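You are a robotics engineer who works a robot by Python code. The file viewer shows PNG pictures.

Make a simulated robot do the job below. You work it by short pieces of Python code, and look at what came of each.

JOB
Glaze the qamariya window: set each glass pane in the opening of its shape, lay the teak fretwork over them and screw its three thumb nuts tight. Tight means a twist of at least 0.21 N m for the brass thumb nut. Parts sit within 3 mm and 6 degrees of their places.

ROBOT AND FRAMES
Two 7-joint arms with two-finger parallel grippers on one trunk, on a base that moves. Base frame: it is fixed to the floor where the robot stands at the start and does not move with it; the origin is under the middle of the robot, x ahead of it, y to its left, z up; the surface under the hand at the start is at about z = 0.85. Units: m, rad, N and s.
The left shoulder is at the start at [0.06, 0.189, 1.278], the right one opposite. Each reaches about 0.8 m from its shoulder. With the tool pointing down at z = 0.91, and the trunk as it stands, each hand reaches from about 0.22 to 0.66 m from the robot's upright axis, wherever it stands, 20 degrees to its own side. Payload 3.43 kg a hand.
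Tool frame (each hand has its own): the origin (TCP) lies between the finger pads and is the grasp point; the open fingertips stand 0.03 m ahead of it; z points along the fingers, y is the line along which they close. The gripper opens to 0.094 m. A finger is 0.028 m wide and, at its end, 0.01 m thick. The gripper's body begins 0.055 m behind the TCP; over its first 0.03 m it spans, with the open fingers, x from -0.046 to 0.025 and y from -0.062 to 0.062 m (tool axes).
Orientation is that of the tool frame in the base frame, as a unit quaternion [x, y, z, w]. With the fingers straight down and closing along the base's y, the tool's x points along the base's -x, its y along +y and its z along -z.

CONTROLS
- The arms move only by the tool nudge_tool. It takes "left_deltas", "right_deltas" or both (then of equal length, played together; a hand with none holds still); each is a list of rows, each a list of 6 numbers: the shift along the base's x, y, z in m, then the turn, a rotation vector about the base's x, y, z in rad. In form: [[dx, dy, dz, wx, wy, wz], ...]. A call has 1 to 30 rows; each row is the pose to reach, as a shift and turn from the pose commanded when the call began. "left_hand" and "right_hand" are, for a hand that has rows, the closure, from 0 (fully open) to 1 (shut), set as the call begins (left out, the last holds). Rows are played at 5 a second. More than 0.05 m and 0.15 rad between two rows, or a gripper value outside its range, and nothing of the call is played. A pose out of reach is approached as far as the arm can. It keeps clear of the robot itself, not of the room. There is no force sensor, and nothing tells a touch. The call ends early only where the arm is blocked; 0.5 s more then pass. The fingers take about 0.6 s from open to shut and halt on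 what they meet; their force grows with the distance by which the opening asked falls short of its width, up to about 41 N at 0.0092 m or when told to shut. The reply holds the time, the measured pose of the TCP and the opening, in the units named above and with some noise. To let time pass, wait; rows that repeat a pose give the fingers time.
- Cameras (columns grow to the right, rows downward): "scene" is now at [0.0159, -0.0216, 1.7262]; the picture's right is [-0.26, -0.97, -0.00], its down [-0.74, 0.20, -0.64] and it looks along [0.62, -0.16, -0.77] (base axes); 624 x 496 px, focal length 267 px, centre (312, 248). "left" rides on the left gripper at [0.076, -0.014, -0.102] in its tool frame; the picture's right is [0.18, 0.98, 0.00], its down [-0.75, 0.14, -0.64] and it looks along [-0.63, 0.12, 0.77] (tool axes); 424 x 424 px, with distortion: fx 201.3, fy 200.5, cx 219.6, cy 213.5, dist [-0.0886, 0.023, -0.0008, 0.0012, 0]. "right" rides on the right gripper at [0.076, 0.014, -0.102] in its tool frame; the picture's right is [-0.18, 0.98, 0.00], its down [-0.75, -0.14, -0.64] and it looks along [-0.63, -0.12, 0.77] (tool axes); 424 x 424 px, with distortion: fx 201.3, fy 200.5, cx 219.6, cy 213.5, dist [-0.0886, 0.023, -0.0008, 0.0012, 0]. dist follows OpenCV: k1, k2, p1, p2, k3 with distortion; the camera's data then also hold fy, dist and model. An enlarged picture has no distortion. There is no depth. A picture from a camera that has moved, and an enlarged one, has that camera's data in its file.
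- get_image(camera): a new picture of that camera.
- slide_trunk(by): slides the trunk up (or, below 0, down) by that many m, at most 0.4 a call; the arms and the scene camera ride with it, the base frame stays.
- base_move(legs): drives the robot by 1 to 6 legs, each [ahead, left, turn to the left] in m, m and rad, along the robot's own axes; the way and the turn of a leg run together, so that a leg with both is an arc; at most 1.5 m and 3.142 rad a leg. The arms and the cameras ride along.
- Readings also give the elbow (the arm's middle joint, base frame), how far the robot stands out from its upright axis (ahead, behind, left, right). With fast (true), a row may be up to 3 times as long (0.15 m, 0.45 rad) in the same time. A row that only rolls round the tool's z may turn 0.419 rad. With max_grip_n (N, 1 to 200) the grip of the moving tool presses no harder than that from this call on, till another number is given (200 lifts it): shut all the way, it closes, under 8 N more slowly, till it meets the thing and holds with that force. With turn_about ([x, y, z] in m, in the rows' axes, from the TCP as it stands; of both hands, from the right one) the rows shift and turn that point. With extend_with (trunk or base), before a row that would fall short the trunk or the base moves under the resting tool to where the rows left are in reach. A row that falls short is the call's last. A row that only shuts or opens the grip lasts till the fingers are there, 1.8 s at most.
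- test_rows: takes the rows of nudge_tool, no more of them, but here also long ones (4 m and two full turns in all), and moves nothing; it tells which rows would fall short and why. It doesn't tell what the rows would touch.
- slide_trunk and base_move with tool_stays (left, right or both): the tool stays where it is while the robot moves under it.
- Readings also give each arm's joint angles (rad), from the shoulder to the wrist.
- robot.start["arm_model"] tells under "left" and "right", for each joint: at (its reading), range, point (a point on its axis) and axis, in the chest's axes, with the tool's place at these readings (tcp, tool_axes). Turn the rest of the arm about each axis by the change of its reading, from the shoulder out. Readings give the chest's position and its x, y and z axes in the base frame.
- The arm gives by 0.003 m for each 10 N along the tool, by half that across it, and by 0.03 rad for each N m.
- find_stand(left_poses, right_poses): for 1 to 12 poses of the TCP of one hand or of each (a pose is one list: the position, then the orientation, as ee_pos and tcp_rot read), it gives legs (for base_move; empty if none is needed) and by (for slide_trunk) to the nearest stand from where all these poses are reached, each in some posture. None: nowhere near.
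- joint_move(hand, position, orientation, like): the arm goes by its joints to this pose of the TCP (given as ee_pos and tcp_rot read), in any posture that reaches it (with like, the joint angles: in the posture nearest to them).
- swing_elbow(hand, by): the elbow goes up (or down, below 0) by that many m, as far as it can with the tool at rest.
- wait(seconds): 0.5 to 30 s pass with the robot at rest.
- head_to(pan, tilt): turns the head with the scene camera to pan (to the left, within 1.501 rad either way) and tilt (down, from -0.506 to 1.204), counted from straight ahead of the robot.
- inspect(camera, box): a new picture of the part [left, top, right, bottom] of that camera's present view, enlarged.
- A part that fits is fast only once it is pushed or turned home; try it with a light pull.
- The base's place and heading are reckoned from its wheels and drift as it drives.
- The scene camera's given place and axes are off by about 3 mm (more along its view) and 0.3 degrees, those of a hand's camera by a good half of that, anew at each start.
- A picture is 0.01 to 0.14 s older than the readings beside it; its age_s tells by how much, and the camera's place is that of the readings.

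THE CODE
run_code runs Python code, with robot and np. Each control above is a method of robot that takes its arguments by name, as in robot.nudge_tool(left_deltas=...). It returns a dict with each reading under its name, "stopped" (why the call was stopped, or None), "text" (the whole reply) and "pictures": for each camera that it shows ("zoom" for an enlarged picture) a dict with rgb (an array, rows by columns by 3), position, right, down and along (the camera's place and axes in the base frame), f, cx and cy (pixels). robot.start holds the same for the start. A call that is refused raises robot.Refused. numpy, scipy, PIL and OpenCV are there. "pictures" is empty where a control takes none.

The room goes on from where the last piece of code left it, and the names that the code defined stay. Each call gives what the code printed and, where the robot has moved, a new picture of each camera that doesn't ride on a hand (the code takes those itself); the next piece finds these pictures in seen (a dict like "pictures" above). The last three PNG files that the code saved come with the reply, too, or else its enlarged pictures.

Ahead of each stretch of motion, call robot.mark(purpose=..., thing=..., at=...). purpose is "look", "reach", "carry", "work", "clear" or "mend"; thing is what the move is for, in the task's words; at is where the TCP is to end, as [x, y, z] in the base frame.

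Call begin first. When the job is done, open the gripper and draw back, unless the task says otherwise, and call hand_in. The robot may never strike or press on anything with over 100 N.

Request:
begin()

```text
The code runs in /workdir/runs/start0.
clock: 0.0
left_ee_pos: [0.4156, 0.1616, 1.168]
left_tcp_rot: [0.0, 1.0, 0.0, 0.0]
left_width: 0.094
left_joint angles: [-0.068, 0.3, 0.176, 1.944, 0.0, 0.721, 0.07]
left_elbow: [0.2064, 0.179, 1.5552]
right_ee_pos: [0.2381, -0.5005, 1.0807]
right_tcp_rot: [0.0, 1.0, 0.001, -0.001]
right_width: 0.0942
right_joint angles: [1.051, 0.374, 0.457, 1.817, 0.0, 0.494, -1.051]
right_elbow: [0.1565, -0.3631, 1.507]
trunk travel left (down, up): [-0.85, 0.14]
robot x, y, heading: [0.0017, 0.0002, 0.003]
stands out: [0.461, 0.23, 0.258, 0.562]
chest position: [0.0015, -0.002, 1.2777]
chest axes: [[1.0, 0.0, -0.001], [0.0, 1.0, 0.001], [0.001, -0.001, 1.0]]
head pan, tilt: [-0.262, 0.878]
at 0 s; pictures: scene
```

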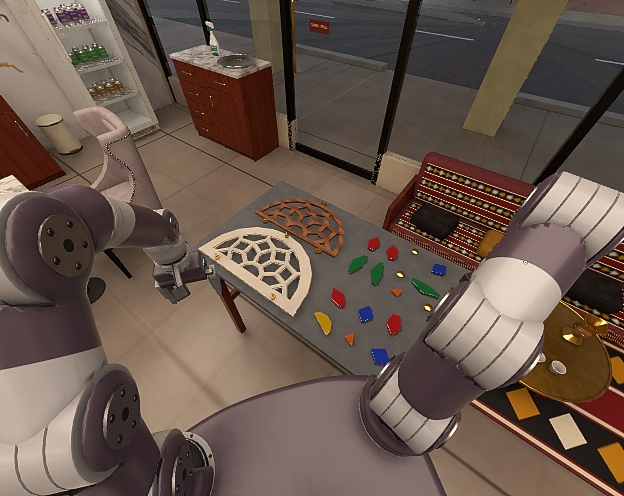

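```python
import numpy as np, cv2
from PIL import Image
print(robot.start.keys())
print(robot.start['arm_model'])
def save(p,name):
    Image.fromarray(p['rgb']).save(name)
r=robot.inspect(camera='scene',box=[190,180,350,330]); z1=r['pictures']['zoom']; save(z1,'z1.png')
print({k:v for k,v in z1.items() if k!='rgb'}, z1['rgb'].shape)
r=robot.inspect(camera='scene',box=[300,220,470,390]); z2=r['pictures']['zoom']; save(z2,'z2.png')
print(r['text'])
```

```text
dict_keys(['stopped', 'text', 'clock', 'left_ee_pos', 'left_tcp_rot', 'left_width', 'left_joint angles', 'left_elbow', 'right_ee_pos', 'right_tcp_rot', 'right_width', 'right_joint angles', 'right_elbow', 'trunk travel left (down, up)', 'robot x, y, heading', 'stands out', 'chest position', 'chest axes', 'head pan, tilt', 'pictures', 'arm_model'])
{'left': {'at': [-0.06894, 0.2995, 0.1768, 1.94482, -0.00017, 0.7203, 0.06894], 'range': [[-2.25147, 2.25147], [-0.31416, 2.70526], [-0.45379, 1.65806], [0.03491, 2.56563], [-2.86234, 2.86234], [-2.00713, 0.95993], [-3.00197, 3.00197]], 'point': [[0.0588, 0.19, -0.0997], [0.0587, 0.1901, 0.0003], [0.1052, 0.187, 0.152], [0.2085, 0.18, 0.2773], [0.2915, 0.1743, 0.2352], [0.4127, 0.1658, 0.0971], [0.4128, 0.1657, 0.0271]], 'axis': [[-0.001, 0.001, 1.0], [0.0688, 0.9976, -0.0009], [0.0688, 0.9976, -0.0009], [0.0688, 0.9976, -0.0009], [-0.6589, 0.0462, 0.7508], [0.0689, 0.9976, -0.0009], [-0.0011, 0.0009, 1.0]], 'slides': [False, False, False, False, False, False, False], 'tcp': [0.4129, 0.1656, -0.1079], 'tool_axes': [[-1.0, 0.0, -0.0011], [0.0, 1.0, -0.0009], [0.0011, -0.0009, -1.0]]}, 'right': {'at': [1.04999, 0.3728, 0.45745, 1.81689, 0.0, 0.49445, -1.05016], 'range': [[-2.25147, 2.25147], [-0.31416, 2.70526], [-0.45379, 1.65806], [0.03491, 2.56563], [-2.86234, 2.86234], [-2.00713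, 0.95993], [-3.00197, 3.00197]], 'point': [[0.0588, -0.1877, -0.0993], [0.0587, -0.1876, 0.0007], [0.0873, -0.2376, 0.1486], [0.1572, -0.3594, 0.2303], [0.1929, -0.4216, 0.1707], [0.2364, -0.4975, 0.0089], [0.2365, -0.4975, -0.0611]], 'axis': [[0.001, -0.001, -1.0], [0.8674, 0.4976, 0.0004], [0.8674, 0.4976, 0.0004], [0.8674, 0.4976, 0.0004], [0.237, -0.4125, -0.8796], [0.8674, 0.4976, 0.0004], [0.001, -0.001, -1.0]], 'slides': [False, False, False, False, False, False, False], 'tcp': [0.2367, -0.4977, -0.1961], 'tool_axes': [[-1.0, -0.0001, -0.001], [-0.0001, 1.0, -0.001], [0.001, -0.001, -1.0]]}}
{'position': array([ 0.0159, -0.0216,  1.7262]), 'right': array([-2.590e-01, -9.659e-01, -7.000e-04]), 'down': array([-0.7439,  0.2   , -0.6377]), 'along': array([ 0.6161, -0.1647, -0.7703]), 'f': 881.8, 'cx': 450.9, 'cy': 224.9, 'age_s': 0.075} (496, 624, 3)
2.92 times; it has an f, cx and cy of its own
at 0 s; pictures: z1.png, z2.png
```

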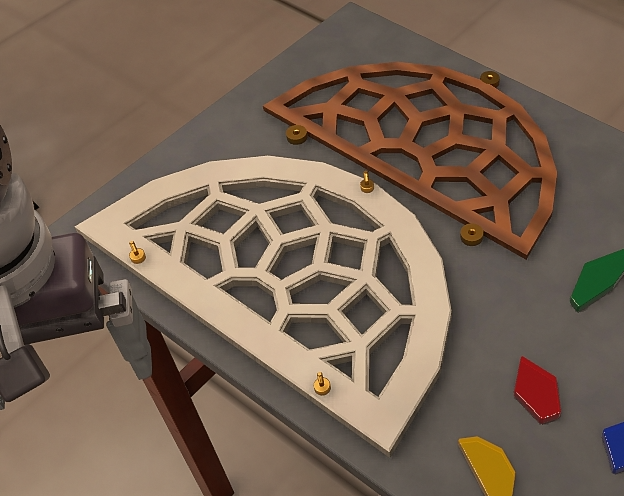

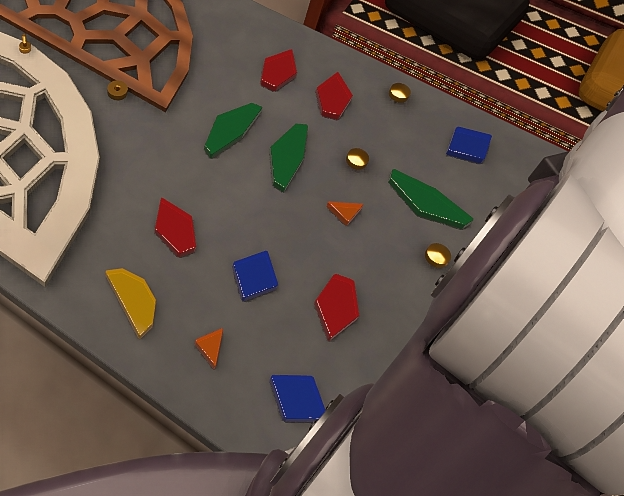

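```python
def proj(p,P):
    P=np.asarray(P,float); d=P-np.array(p['position'])
    x=d@np.array(p['right']); y=d@np.array(p['down']); z=d@np.array(p['along'])
    x=x/z;y=y/z
    if 'dist' in p and p['dist'] is not None:
        k1,k2,p1,p2,k3=p['dist']; r2=x*x+y*y; k=1+k1*r2+k2*r2*r2+k3*r2**3
        x,y=x*k+2*p1*x*y+p2*(r2+2*x*x), y*k+p1*(r2+2*y*y)+2*p2*x*y
    return np.stack([p['f']*x+p['cx'],p.get('fy',p['f'])*y+p['cy']],-1),z
def ray(p,uv):
    uv=np.asarray(uv,float)
    x=(uv[...,0]-p['cx'])/p['f']; y=(uv[...,1]-p['cy'])/p.get('fy',p['f'])
    if 'dist' in p and p['dist'] is not None:
        q=cv2.undistortPointsIter(np.stack([x,y],-1).reshape(-1,1,2),np.eye(3),np.array(p['dist']),None,None,(3,50,1e-9)).reshape(uv.shape); x=q[...,0];y=q[...,1]
    return x[...,None]*np.array(p['right'])+y[...,None]*np.array(p['down'])+np.array(p['along'])
def onz(p,uv,z):
    d=ray(p,uv); o=np.array(p['position']); t=(z-o[2])/d[...,2]
    return o+d*t[...,None]
def ortho(ps,z,xr,yr,res=0.001):
    # image up=+x, left=+y
    xs=np.arange(xr[1],xr[0],-res); ys=np.arange(yr[1],yr[0],-res)
    X,Y=np.meshgrid(xs,ys,indexing='ij'); P=np.stack([X,Y,np.full_like(X,z)],-1)
    out=np.zeros(X.shape+(3,),np.uint8)
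    for p in ps:
        uv,d=proj(p,P); h,w=p['rgb'].shape[:2]
        m=(uv[...,0]>=0)&(uv[...,0]<w-1)&(uv[...,1]>=0)&(uv[...,1]<h-1)&(d>0)
        im=cv2.remap(p['rgb'],uv[...,0].astype(np.float32),uv[...,1].astype(np.float32),cv2.INTER_CUBIC)
        out[m]=im[m]
    return out
def grid(im,xr,yr,res,step=0.05):
    im=im.copy()
    for x in np.arange(np.ceil(xr[0]/step)*step,xr[1],step):
        v=int(round((xr[1]-x)/res)); cv2.line(im,(0,v),(12,v),(255,255,0),1); cv2.putText(im,'%.2f'%x,(14,v+4),0,0.4,(255,255,0),1)
    for y in np.arange(np.ceil(yr[0]/step)*step,yr[1],step):
        u=int(round((yr[1]-y)/res)); cv2.line(im,(u,0),(u,12),(255,255,0),1); cv2.putText(im,'%.2f'%y,(u-16,24),0,0.4,(255,255,0),1)
    return im
def tiles(cam,box,w=104,h=83):
    ps=[]
    for l in np.arange(box[0],box[2],w-6):
        for t in np.arange(box[1],box[3],h-6):
            l=int(min(l,624-w));t=int(min(t,496-h))
            ps.append(robot.inspect(camera=cam,box=[l,t,l+w,t+h])['pictures']['zoom'])
    return ps
T0=tiles('scene',[190,175,480,400])
xr=(0.25,0.9);yr=(-0.7,0.3)
o=ortho(T0,0.85,xr,yr,0.0008)
Image.fromarray(grid(o,xr,yr,0.0008)).save('o.png')
L=robot.get_image(camera='left')['pictures']['left']; R=robot.get_image(camera='right')['pictures']['right']
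print({k:v for k,v in L.items() if k!='rgb'})
save(L,'L.png');save(R,'R.png')
```

```text
{'position': array([0.339 , 0.1489, 1.2733]), 'right': array([-0.1841,  0.9829,  0.0023]), 'down': array([0.7549, 0.1399, 0.6408]), 'along': array([ 0.6295,  0.1197, -0.7678]), 'f': 201.3, 'cx': 219.6, 'cy': 213.5, 'fy': 200.5, 'dist': array([-0.0886,  0.023 , -0.0008,  0.0012,  0.    ]), 'model': 'radial', 'age_s': 0.075}
at 0 s; pictures: o.png, L.png, R.png
```

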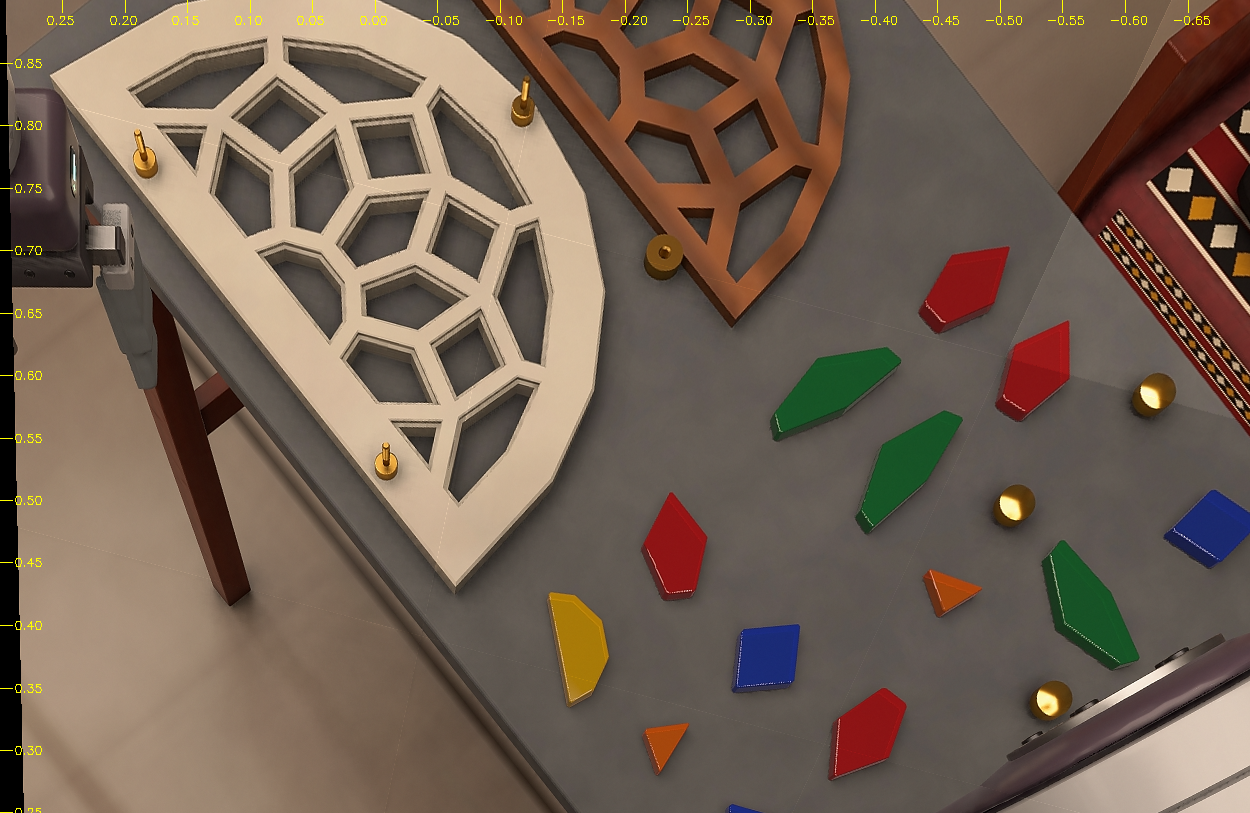

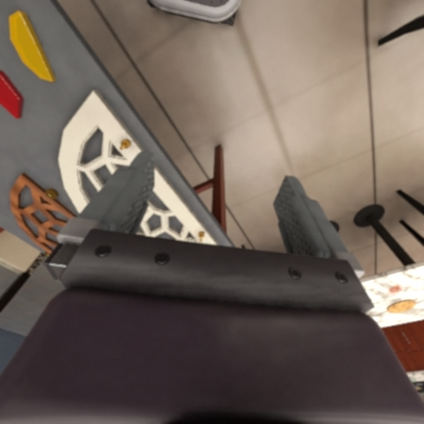

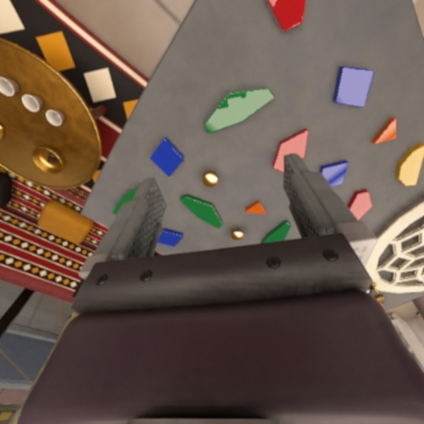

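```python
def htiles(cam,box=(0,0,424,280),w=140):
    ps=[]
    for l in np.arange(box[0],box[2]-8,w-12):
        for t in np.arange(box[1],box[3]-8,w-12):
            l=int(min(l,424-w));t=int(min(t,424-w))
            ps.append(robot.inspect(camera=cam,box=[l,t,l+w,t+w])['pictures']['zoom'])
    return ps
TR=htiles('right')
print({k:v for k,v in TR[0].items() if k!='rgb'},TR[0]['rgb'].shape)
xr=(-0.15,0.85);yr=(-1.0,0.0)
o=ortho([R]+TR,0.85,xr,yr,0.001)
Image.fromarray(grid(o,xr,yr,0.001)).save('o.png')
S0=robot.get_image(camera='scene')['pictures']['scene']
o2=ortho([S0]+T0,0.85,xr,yr,0.001)
Image.fromarray(grid((o//2+o2//2),xr,yr,0.001)).save('o2.png')
```

```text
{'position': array([ 0.1619, -0.4859,  1.1815]), 'right': array([0.1852, 0.9827, 0.0015]), 'down': array([ 0.7541, -0.1431,  0.641 ]), 'along': array([ 0.6301, -0.1175, -0.7676]), 'f': 536.1, 'cx': 641.6, 'cy': 624.3, 'age_s': 0.082} (424, 424, 3)
at 0 s; pictures: o.png, o2.png
```

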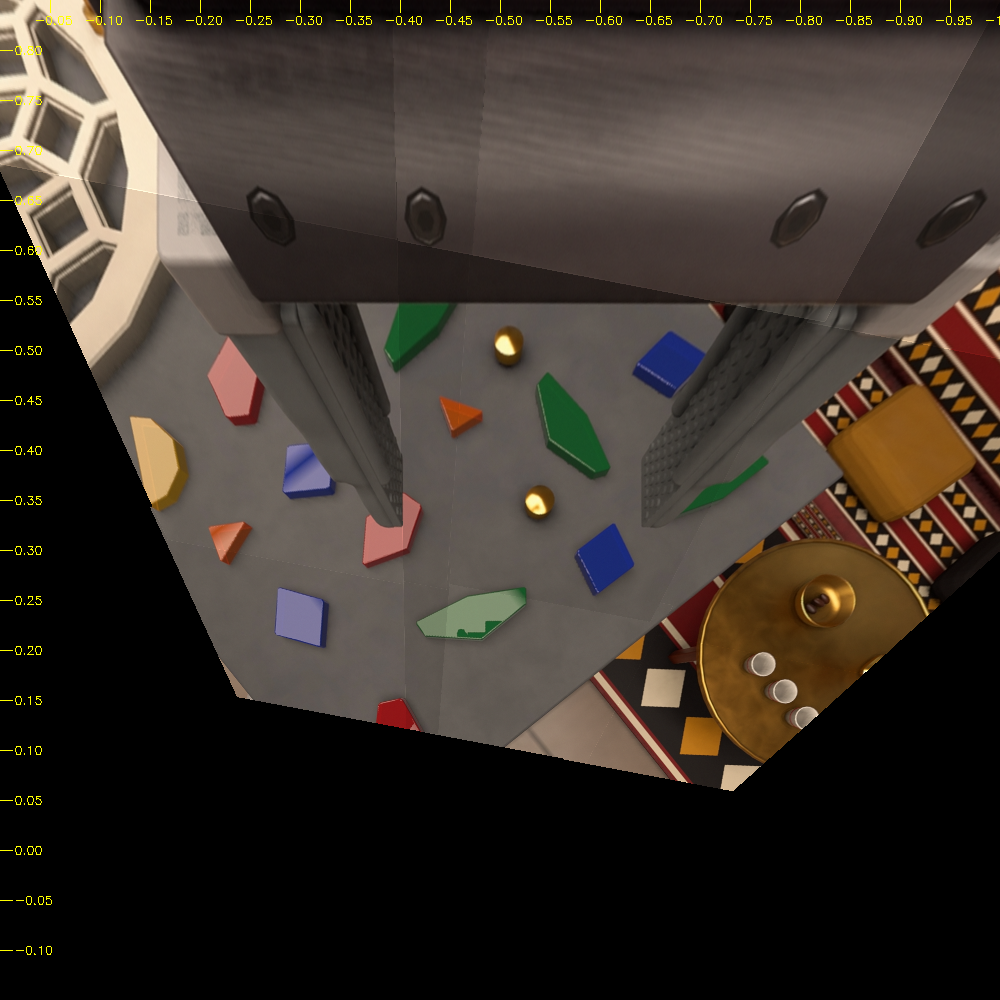

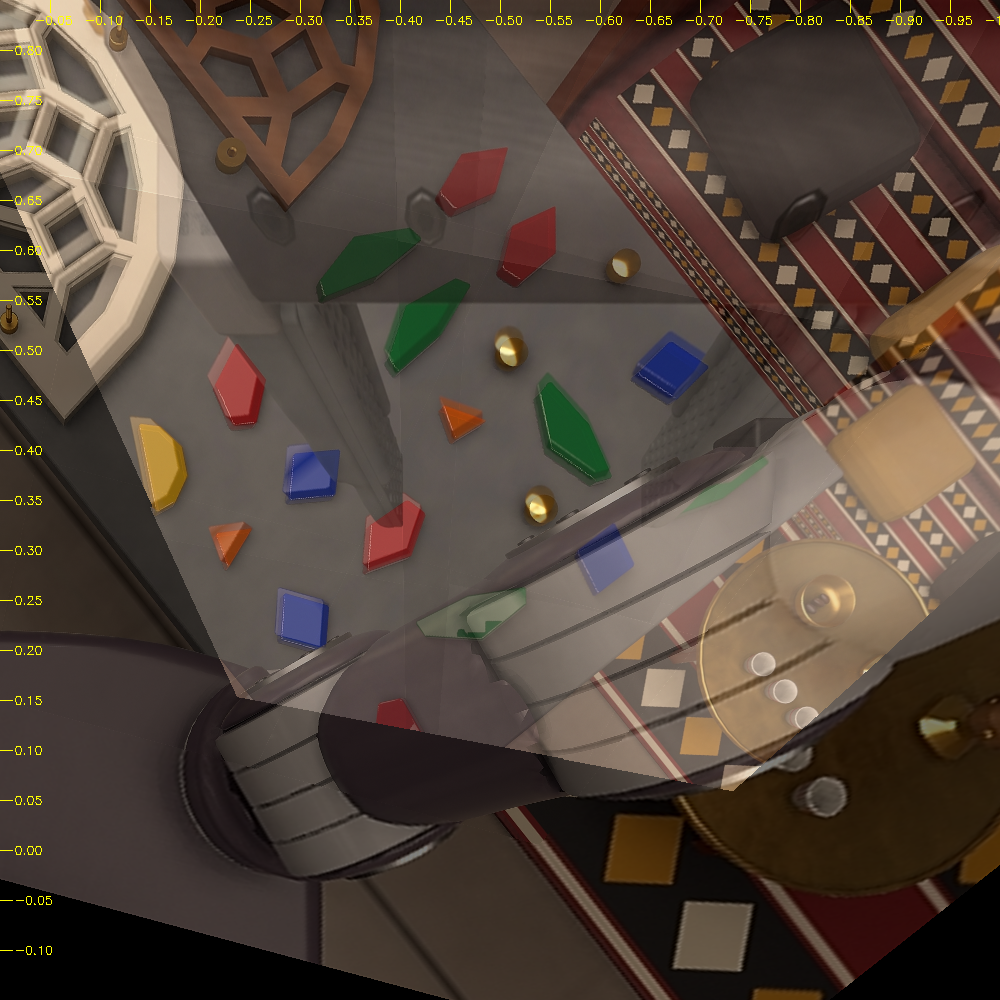

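```python
from scipy.spatial.transform import Rotation as Rot
def down(yaw):
    return (Rot.from_euler('z',yaw)*Rot.from_quat([0,1,0,0]))
def pose(p,yaw): return list(map(float,p))+list(map(float,down(yaw).as_quat()))
th=np.arctan2(-0.79,0.61)
for name,ps in dict(far=[[0.47,-0.67,0.87]],far2=[[0.37,-0.73,0.87]],far3=[[0.58,-0.62,0.87]],frame=[[0.7,0.0,0.88]],both=[[0.47,-0.67,0.87],[0.7,-0.05,0.88]],fret=[[0.85,-0.2,0.87]]).items():
    try:
        r=robot.find_stand(right_poses=[pose(p,th) for p in ps]); print(name,r['text'])
    except Exception as e: print(name,e)
z=robot.inspect(camera='left',box=[110,0,330,220])['pictures']['zoom']; save(z,'z1.png')
print(onz(L,np.array([[195,22],[150,5],[238,15]]),0.1), onz(L,np.array([[195,22],[150,5],[238,15]]),0.3))
z=robot.inspect(camera='scene',box=[170,250,330,400])['pictures']['zoom']; save(z,'z2.png')
```

```text
far legs: [[0.225, -0.075, 0.0]]
by: -0.1
far2 legs: [[0.225, -0.075, 0.0]]
by: -0.2
far3 legs: [[0.225, -0.075, 0.0]]
by: -0.1
frame legs: [[0.225, 0.075, 0.0]]
by: 0.0
both legs: [[0.225, -0.075, 0.0]]
by: -0.1
fret legs: [[0.375, 0.0, 0.0]]
by: 0.0
[[ 0.24161349  0.02242186  0.1       ]
 [ 0.21943135 -0.17259452  0.1       ]
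 [ 0.18474229  0.20245861  0.1       ]] [[ 0.25821394  0.04398125  0.3       ]
 [ 0.23981295 -0.11779276  0.3       ]
 [ 0.21103697  0.19332905  0.3       ]]
at 0 s; pictures: scene, z1.png, z2.png
```

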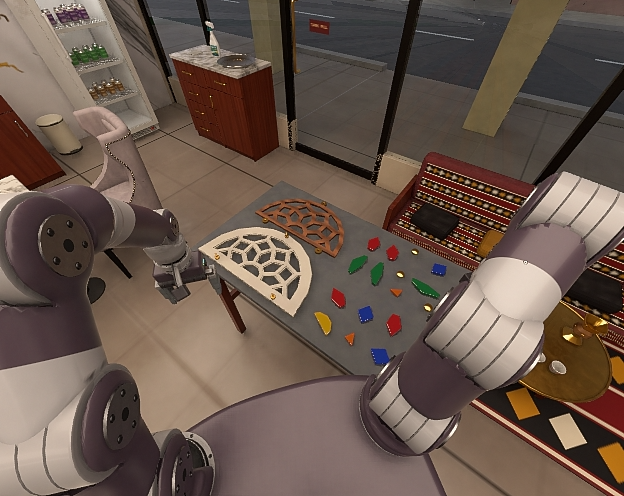

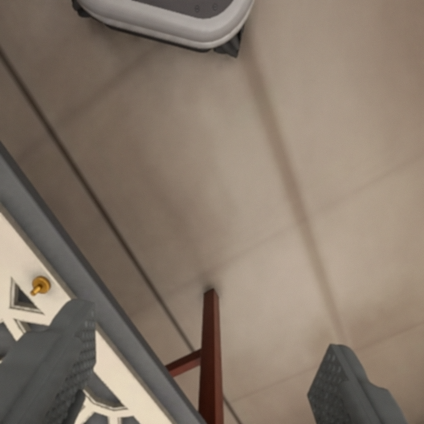

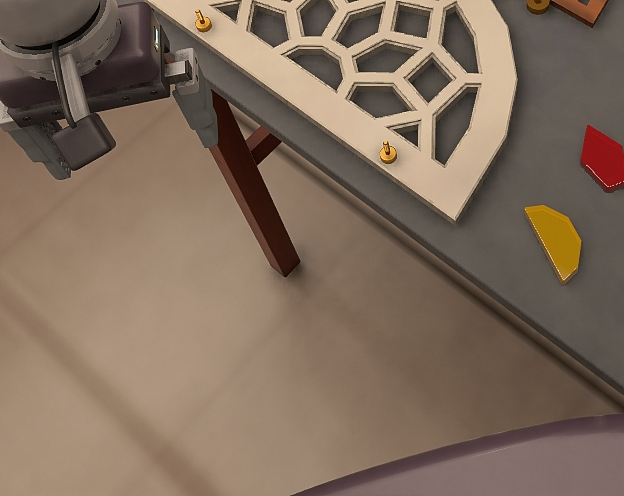

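```python
nv=np.array([0.61,-0.79]);nv/=np.linalg.norm(nv); tv=np.array([-nv[1],nv[0]])
def NT(n,t,z=0.87): return list(n*nv+t*tv)+[z]
import time
for n in [0.7,0.8,0.85,0.9,0.95,1.0]:
  for t in [0.1,0.35,0.6]:
    t0=time.time()
    r=robot.find_stand(right_poses=[pose(NT(n,t),th)])
    legs=r.get('legs')
    s=''
    if legs:
        x=y=h=0
        for l in legs:
            x+=np.cos(h)*l[0]-np.sin(h)*l[1]; y+=np.sin(h)*l[0]+np.cos(h)*l[1]; h+=l[2]
        s='n %.3f t %.3f h %.2f'%(np.dot([x,y],nv),np.dot([x,y],tv),h)
    print(n,t,r['text'].replace('\n',' '),s,round(time.time()-t0,1))
```

```text
0.7 0.1 legs: [[0.15, 0.0, 0.0]] by: 0.0 n 0.092 t 0.119 h 0.00 0.9
0.7 0.35 legs: [[0.225, -0.075, 0.0]] by: 0.0 n 0.197 t 0.132 h 0.00 0.8
0.7 0.6 legs: [[0.45, 0.075, 0.0]] by: 0.0 n 0.216 t 0.402 h 0.00 0.9
0.8 0.1 legs: [[0.225, -0.075, 0.0]] by: 0.0 n 0.197 t 0.132 h 0.00 0.8
0.8 0.35 legs: [[0.375, 0.0, 0.0]] by: 0.0 n 0.229 t 0.297 h 0.00 0.9
0.8 0.6 legs: [[0.525, 0.15, 0.0]] by: -0.1 n 0.202 t 0.507 h 0.00 0.9
0.85 0.1 legs: [[0.225, -0.075, 0.0]] by: -0.1 n 0.197 t 0.132 h 0.00 0.9
0.85 0.35 legs: [[0.375, 0.0, 0.0]] by: -0.1 n 0.229 t 0.297 h 0.00 1.1
0.85 0.6 legs: [[0.525, 0.15, 0.0]] by: -0.1 n 0.202 t 0.507 h 0.00 0.9
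0.9 0.1 legs: [[0.225, -0.15, 0.0], [0.0, 0.0, -0.262]] by: -0.2 n 0.256 t 0.086 h -0.26 0.9
0.9 0.35 legs: [[0.375, 0.0, 0.0]] by: -0.1 n 0.229 t 0.297 h 0.00 1.0
0.9 0.6 legs: [[0.525, 0.15, 0.0]] by: -0.1 n 0.202 t 0.507 h 0.00 0.9
0.95 0.1 legs: [[0.0, -0.675, 0.0], [0.0, 0.0, 1.047]] by: -0.1 n 0.534 t -0.413 h 1.05 1.0
0.95 0.35 legs: [[0.375, 0.0, 0.0]] by: -0.1 n 0.229 t 0.297 h 0.00 1.1
0.95 0.6 legs: [[0.9, -0.675, 0.0], [0.0, 0.0, 0.524]] by: 0.0 n 1.084 t 0.300 h 0.52 0.9
1.0 0.1 legs: [[0.0, -0.675, 0.0], [0.0, 0.0, 1.047]] by: -0.2 n 0.534 t -0.413 h 1.05 1.4
1.0 0.35 legs: [[0.75, -0.825, 0.0], [0.0, 0.0, 0.262]] by: -0.1 n 1.111 t 0.089 h 0.26 0.8
1.0 0.6 legs: [[0.9, -0.675, 0.0], [0.0, 0.0, 0.524]] by: 0.0 n 1.084 t 0.300 h 0.52 1.0
at 0 s; pictures: scene
```

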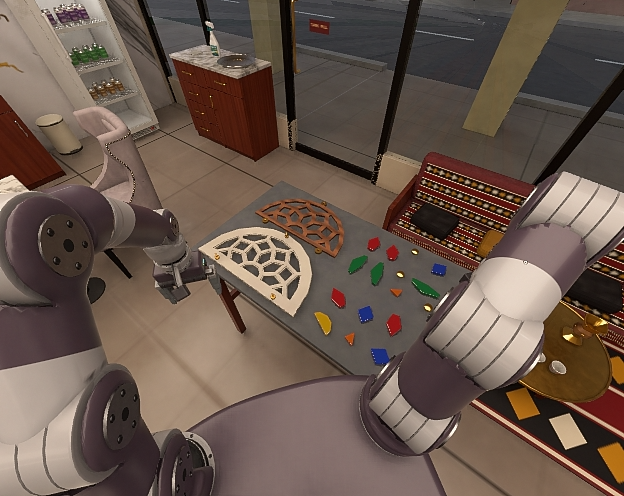

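```python
def Z(cam,box): return robot.inspect(camera=cam,box=[int(b) for b in box])['pictures']['zoom']
def big(p,name,s=2):
    im=Image.fromarray(p['rgb'] if isinstance(p,dict) else p); im.resize((int(im.width*s),int(im.height*s)),Image.LANCZOS).save(name)
a=Z('scene',[225,235,329,318]); big(a,'z1.png')
b=Z('scene',[250,185,354,268]); big(b,'z2.png')
c=Z('scene',[355,240,459,323]); big(c,'z3.png')
```

```text
at 0 s; pictures: z1.png, z2.png, z3.png
```

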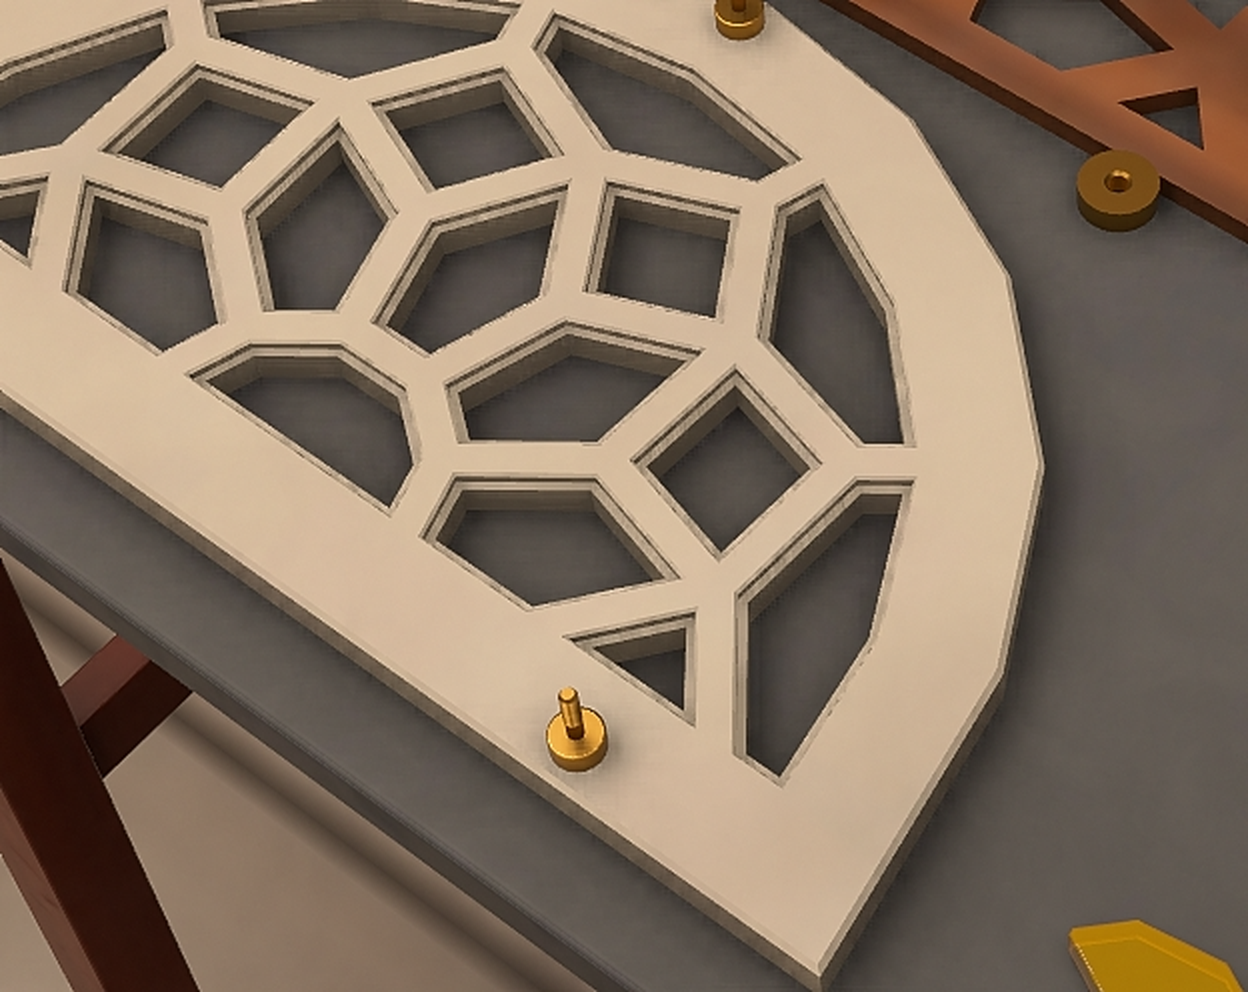

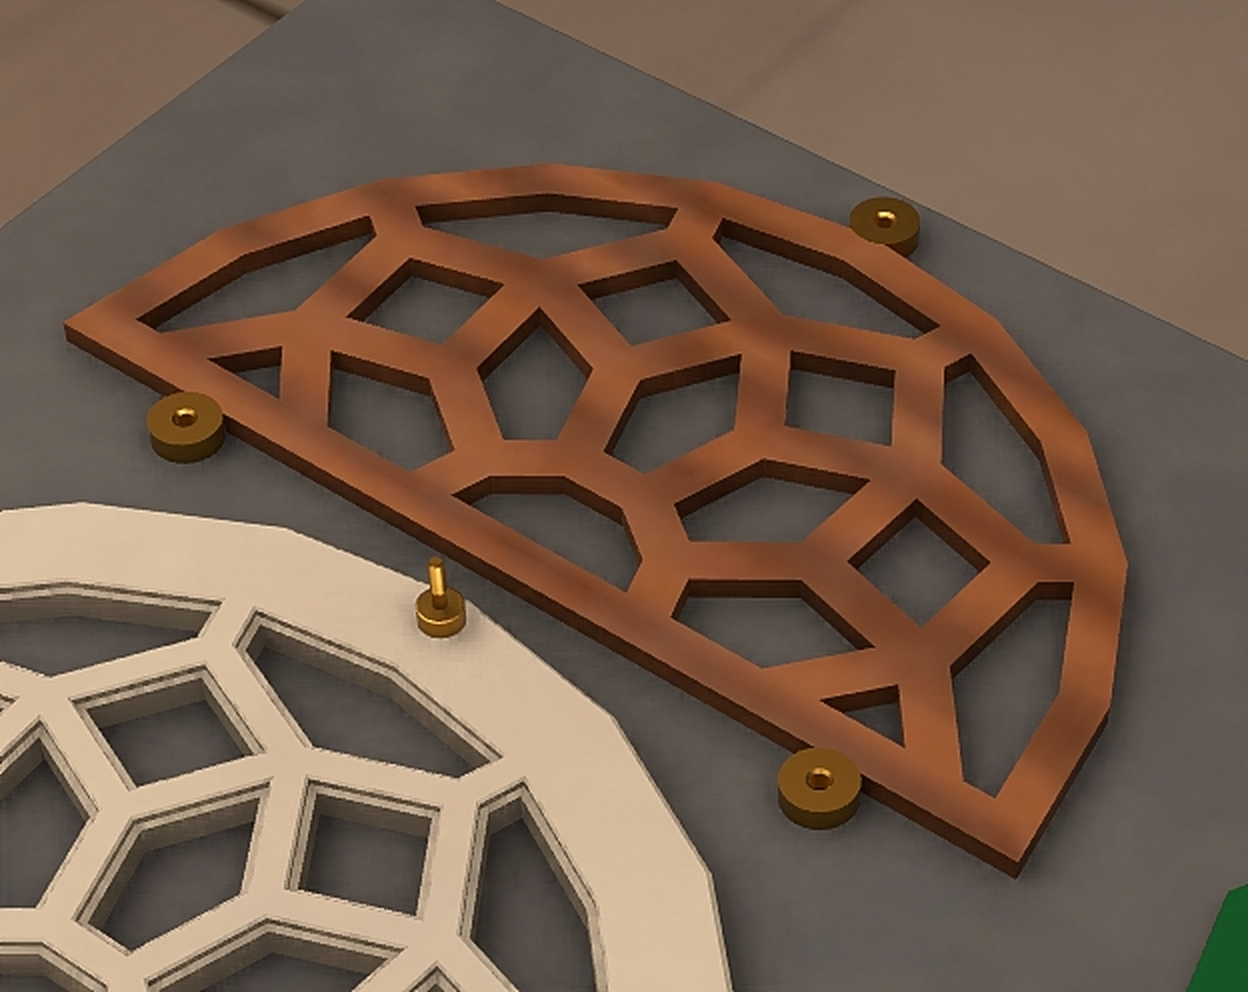

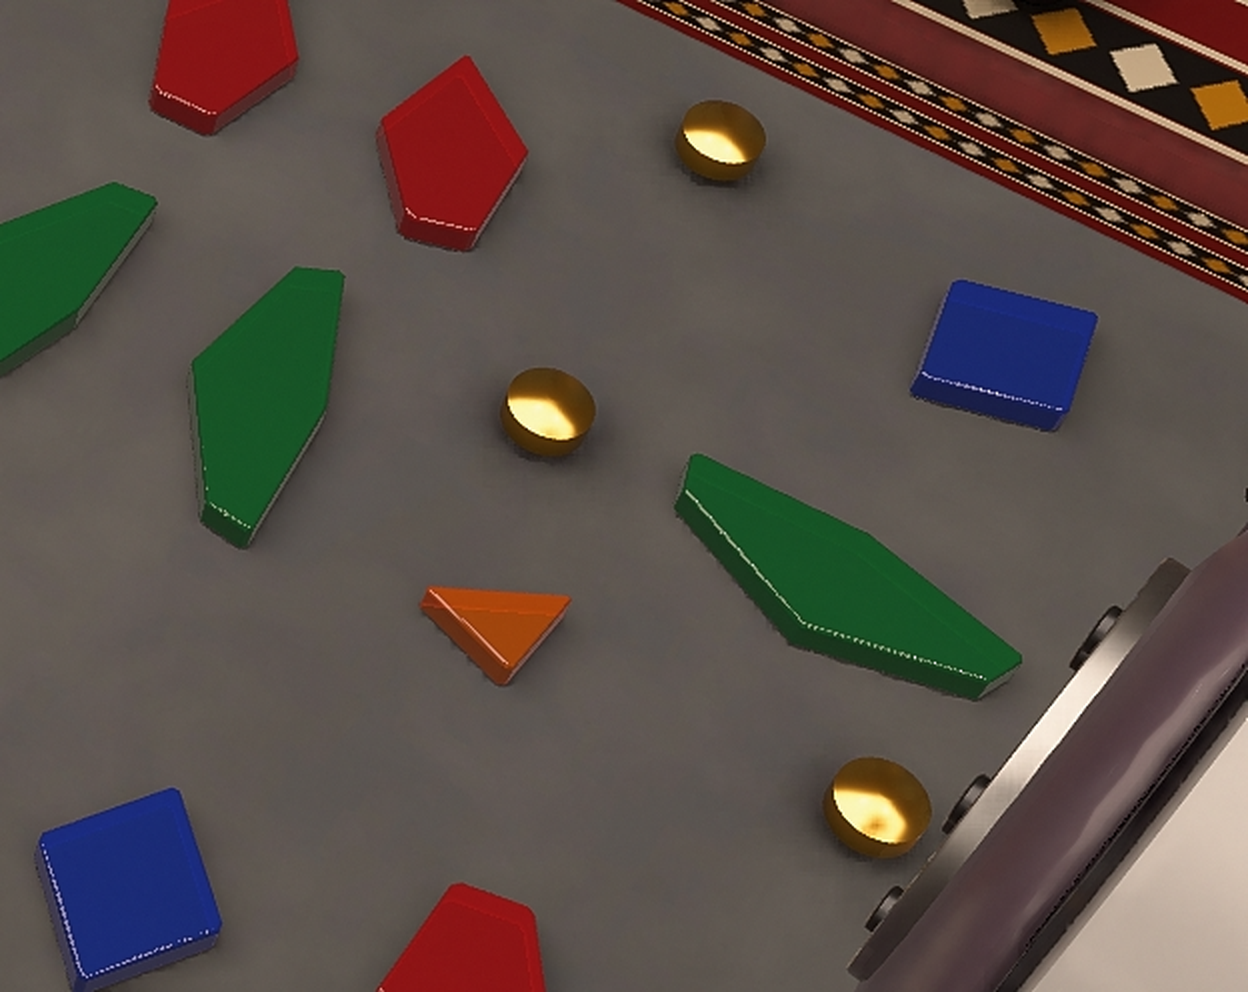

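```python
def vheight(p,top,bot,zb=0.85):
    # vertical edge: bottom px on plane zb, top px
    B=onz(p,np.array(bot,float),zb); d=ray(p,np.array(top,float)); o=np.array(p['position'])
    t=np.dot(B[:2]-o[:2],d[:2])/np.dot(d[:2],d[:2]); return (o+d*t)[2]-zb,B
h=lambda p,t,b,zb=0.85: vheight(p,(np.array(t)+.5)/2-.5,(np.array(b)+.5)/2-.5,zb)
print('pane',h(c,(1062,410),(1056,431)),h(c,(985,678),(978,700)),h(c,(212,113),(210,135)))
print('fret',h(b,(1018,860),(1016,878)),h(b,(65,325),(68,340)))
def orthoL(ps,z,org,yaw,xr,yr,res):
    xs=np.arange(xr[1],xr[0],-res); ys=np.arange(yr[1],yr[0],-res)
    X,Y=np.meshgrid(xs,ys,indexing='ij'); c_,s_=np.cos(yaw),np.sin(yaw)
    P=np.stack([org[0]+c_*X-s_*Y,org[1]+s_*X+c_*Y,np.full_like(X,z)],-1)
    out=np.zeros(X.shape+(3,),np.uint8)
    for p in ps:
        uv,d=proj(p,P); h_,w=p['rgb'].shape[:2]
        m=(uv[...,0]>=0)&(uv[...,0]<w-1)&(uv[...,1]>=0)&(uv[...,1]<h_-1)&(d>0)
        im=cv2.remap(p['rgb'],uv[...,0].astype(np.float32),uv[...,1].astype(np.float32),cv2.INTER_CUBIC)
        out[m]=im[m]
    return out
xr=(0.28,0.62);yr=(0.27,0.85)
o=orthoL(T0,0.864,(0,0),th,xr,yr,0.0004); Image.fromarray(grid(o,xr,yr,0.0004)).save('o.png')
d=Z('scene',[275,290,315,322]); big(d,'z1.png',1.5)
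print(d['f'],d['rgb'].shape)
```

```text
pane (np.float64(0.010294144368556357), array([ 0.44539914, -0.66860832,  0.85      ])) (np.float64(0.011187054669022256), array([ 0.36399551, -0.58973247,  0.85      ])) (np.float64(0.011713951393853339), array([ 0.6333713 , -0.45025538,  0.85      ]))
fret (np.float64(0.01017235077469869), array([ 0.6383375 , -0.28523945,  0.85      ])) (np.float64(0.008059734060560042), array([ 0.99424299, -0.00343837,  0.85      ]))
4133.5 (496, 624, 3)
at 0 s; pictures: o.png, z1.png
```

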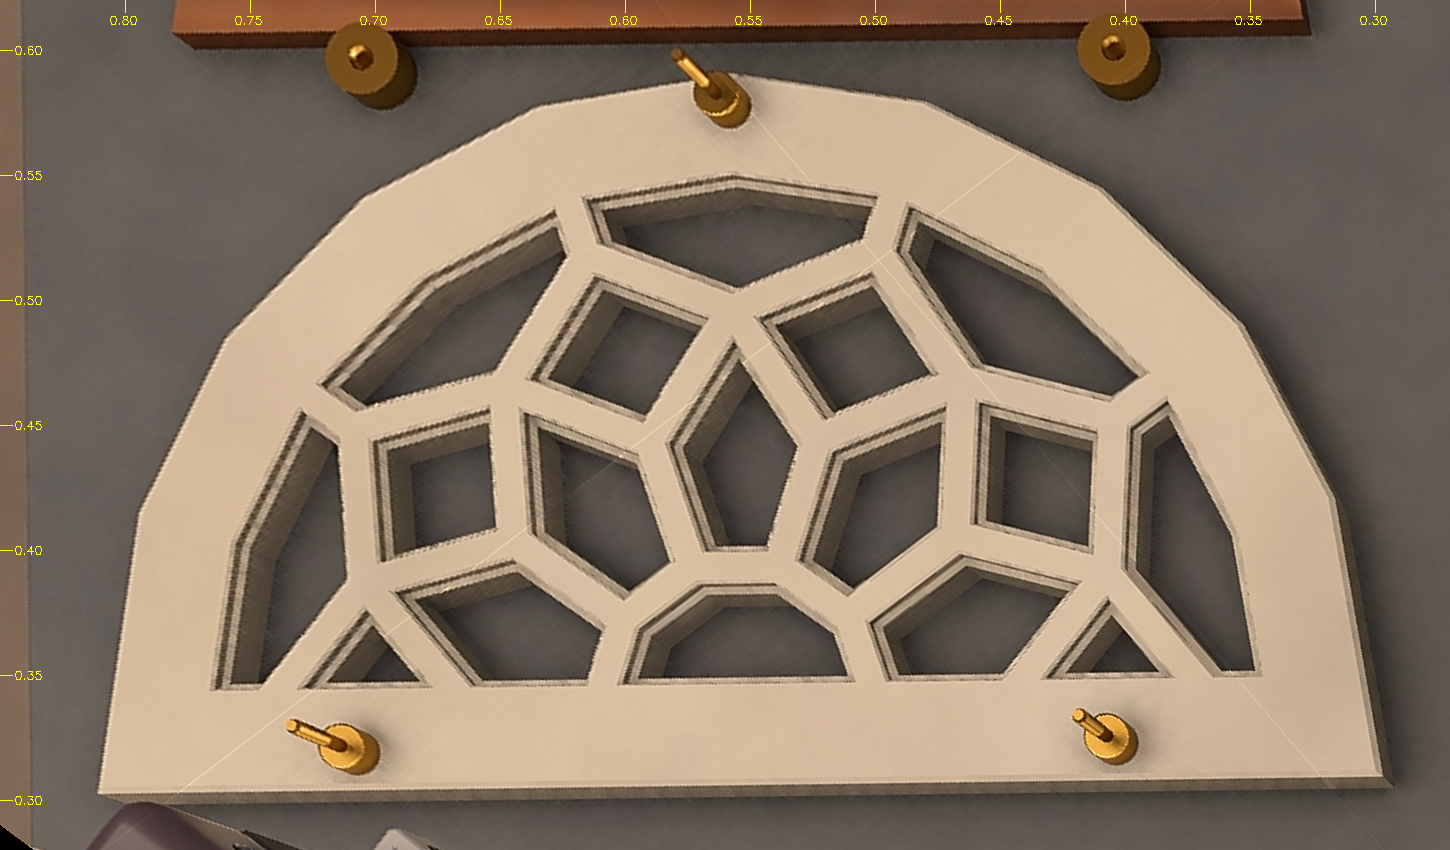

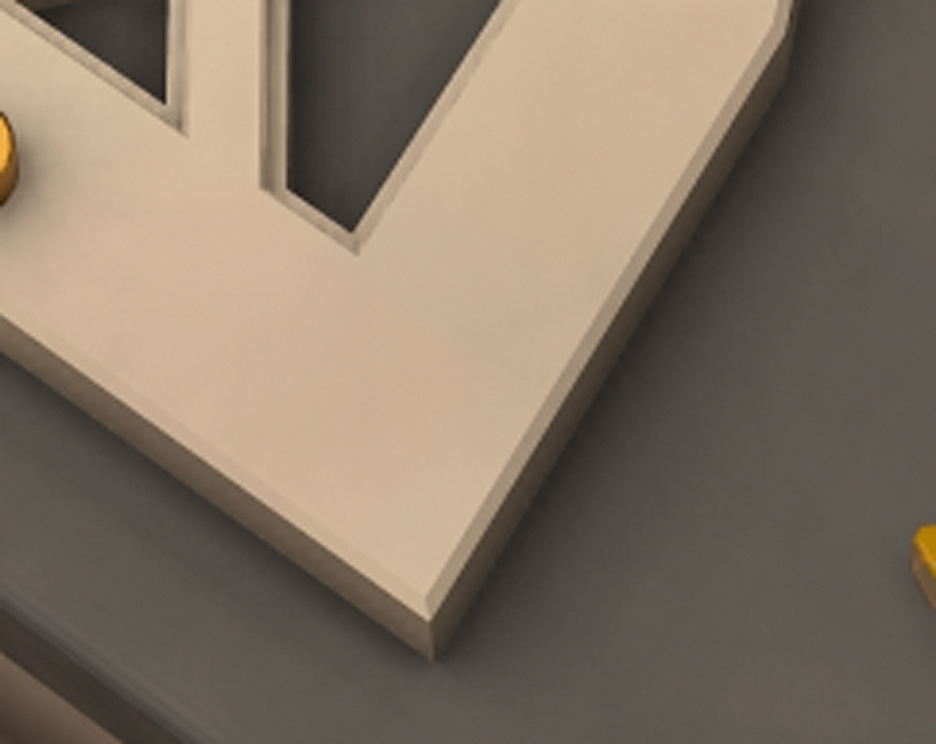

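```python
for i in range(3):
    r=robot.get_image(camera='right'); p=r['pictures']['right']; print(list(r.keys()),p['position'],p['along'],p['age_s'],r['text'])
xr=(0.3,0.9);yr=(-0.25,0.33)
o=orthoL([S0]+T0,0.862,(0,0),th,xr,yr,0.0005); Image.fromarray(grid(o,xr,yr,0.0005)).save('o.png')
o=orthoL([R]+TR,0.862,(0,0),th,xr,yr,0.0005); Image.fromarray(grid(o,xr,yr,0.0005)).save('o2.png')
```

```text
['stopped', 'text', 'taken', 'pictures'] [ 0.1619 -0.4859  1.1815] [ 0.6301 -0.1175 -0.7676] 0.082 taken
['stopped', 'text', 'taken', 'pictures'] [ 0.1619 -0.4859  1.1815] [ 0.6301 -0.1175 -0.7676] 0.082 taken
['stopped', 'text', 'taken', 'pictures'] [ 0.1619 -0.4859  1.1815] [ 0.6301 -0.1175 -0.7676] 0.082 taken
at 0 s; pictures: o.png, o2.png
```

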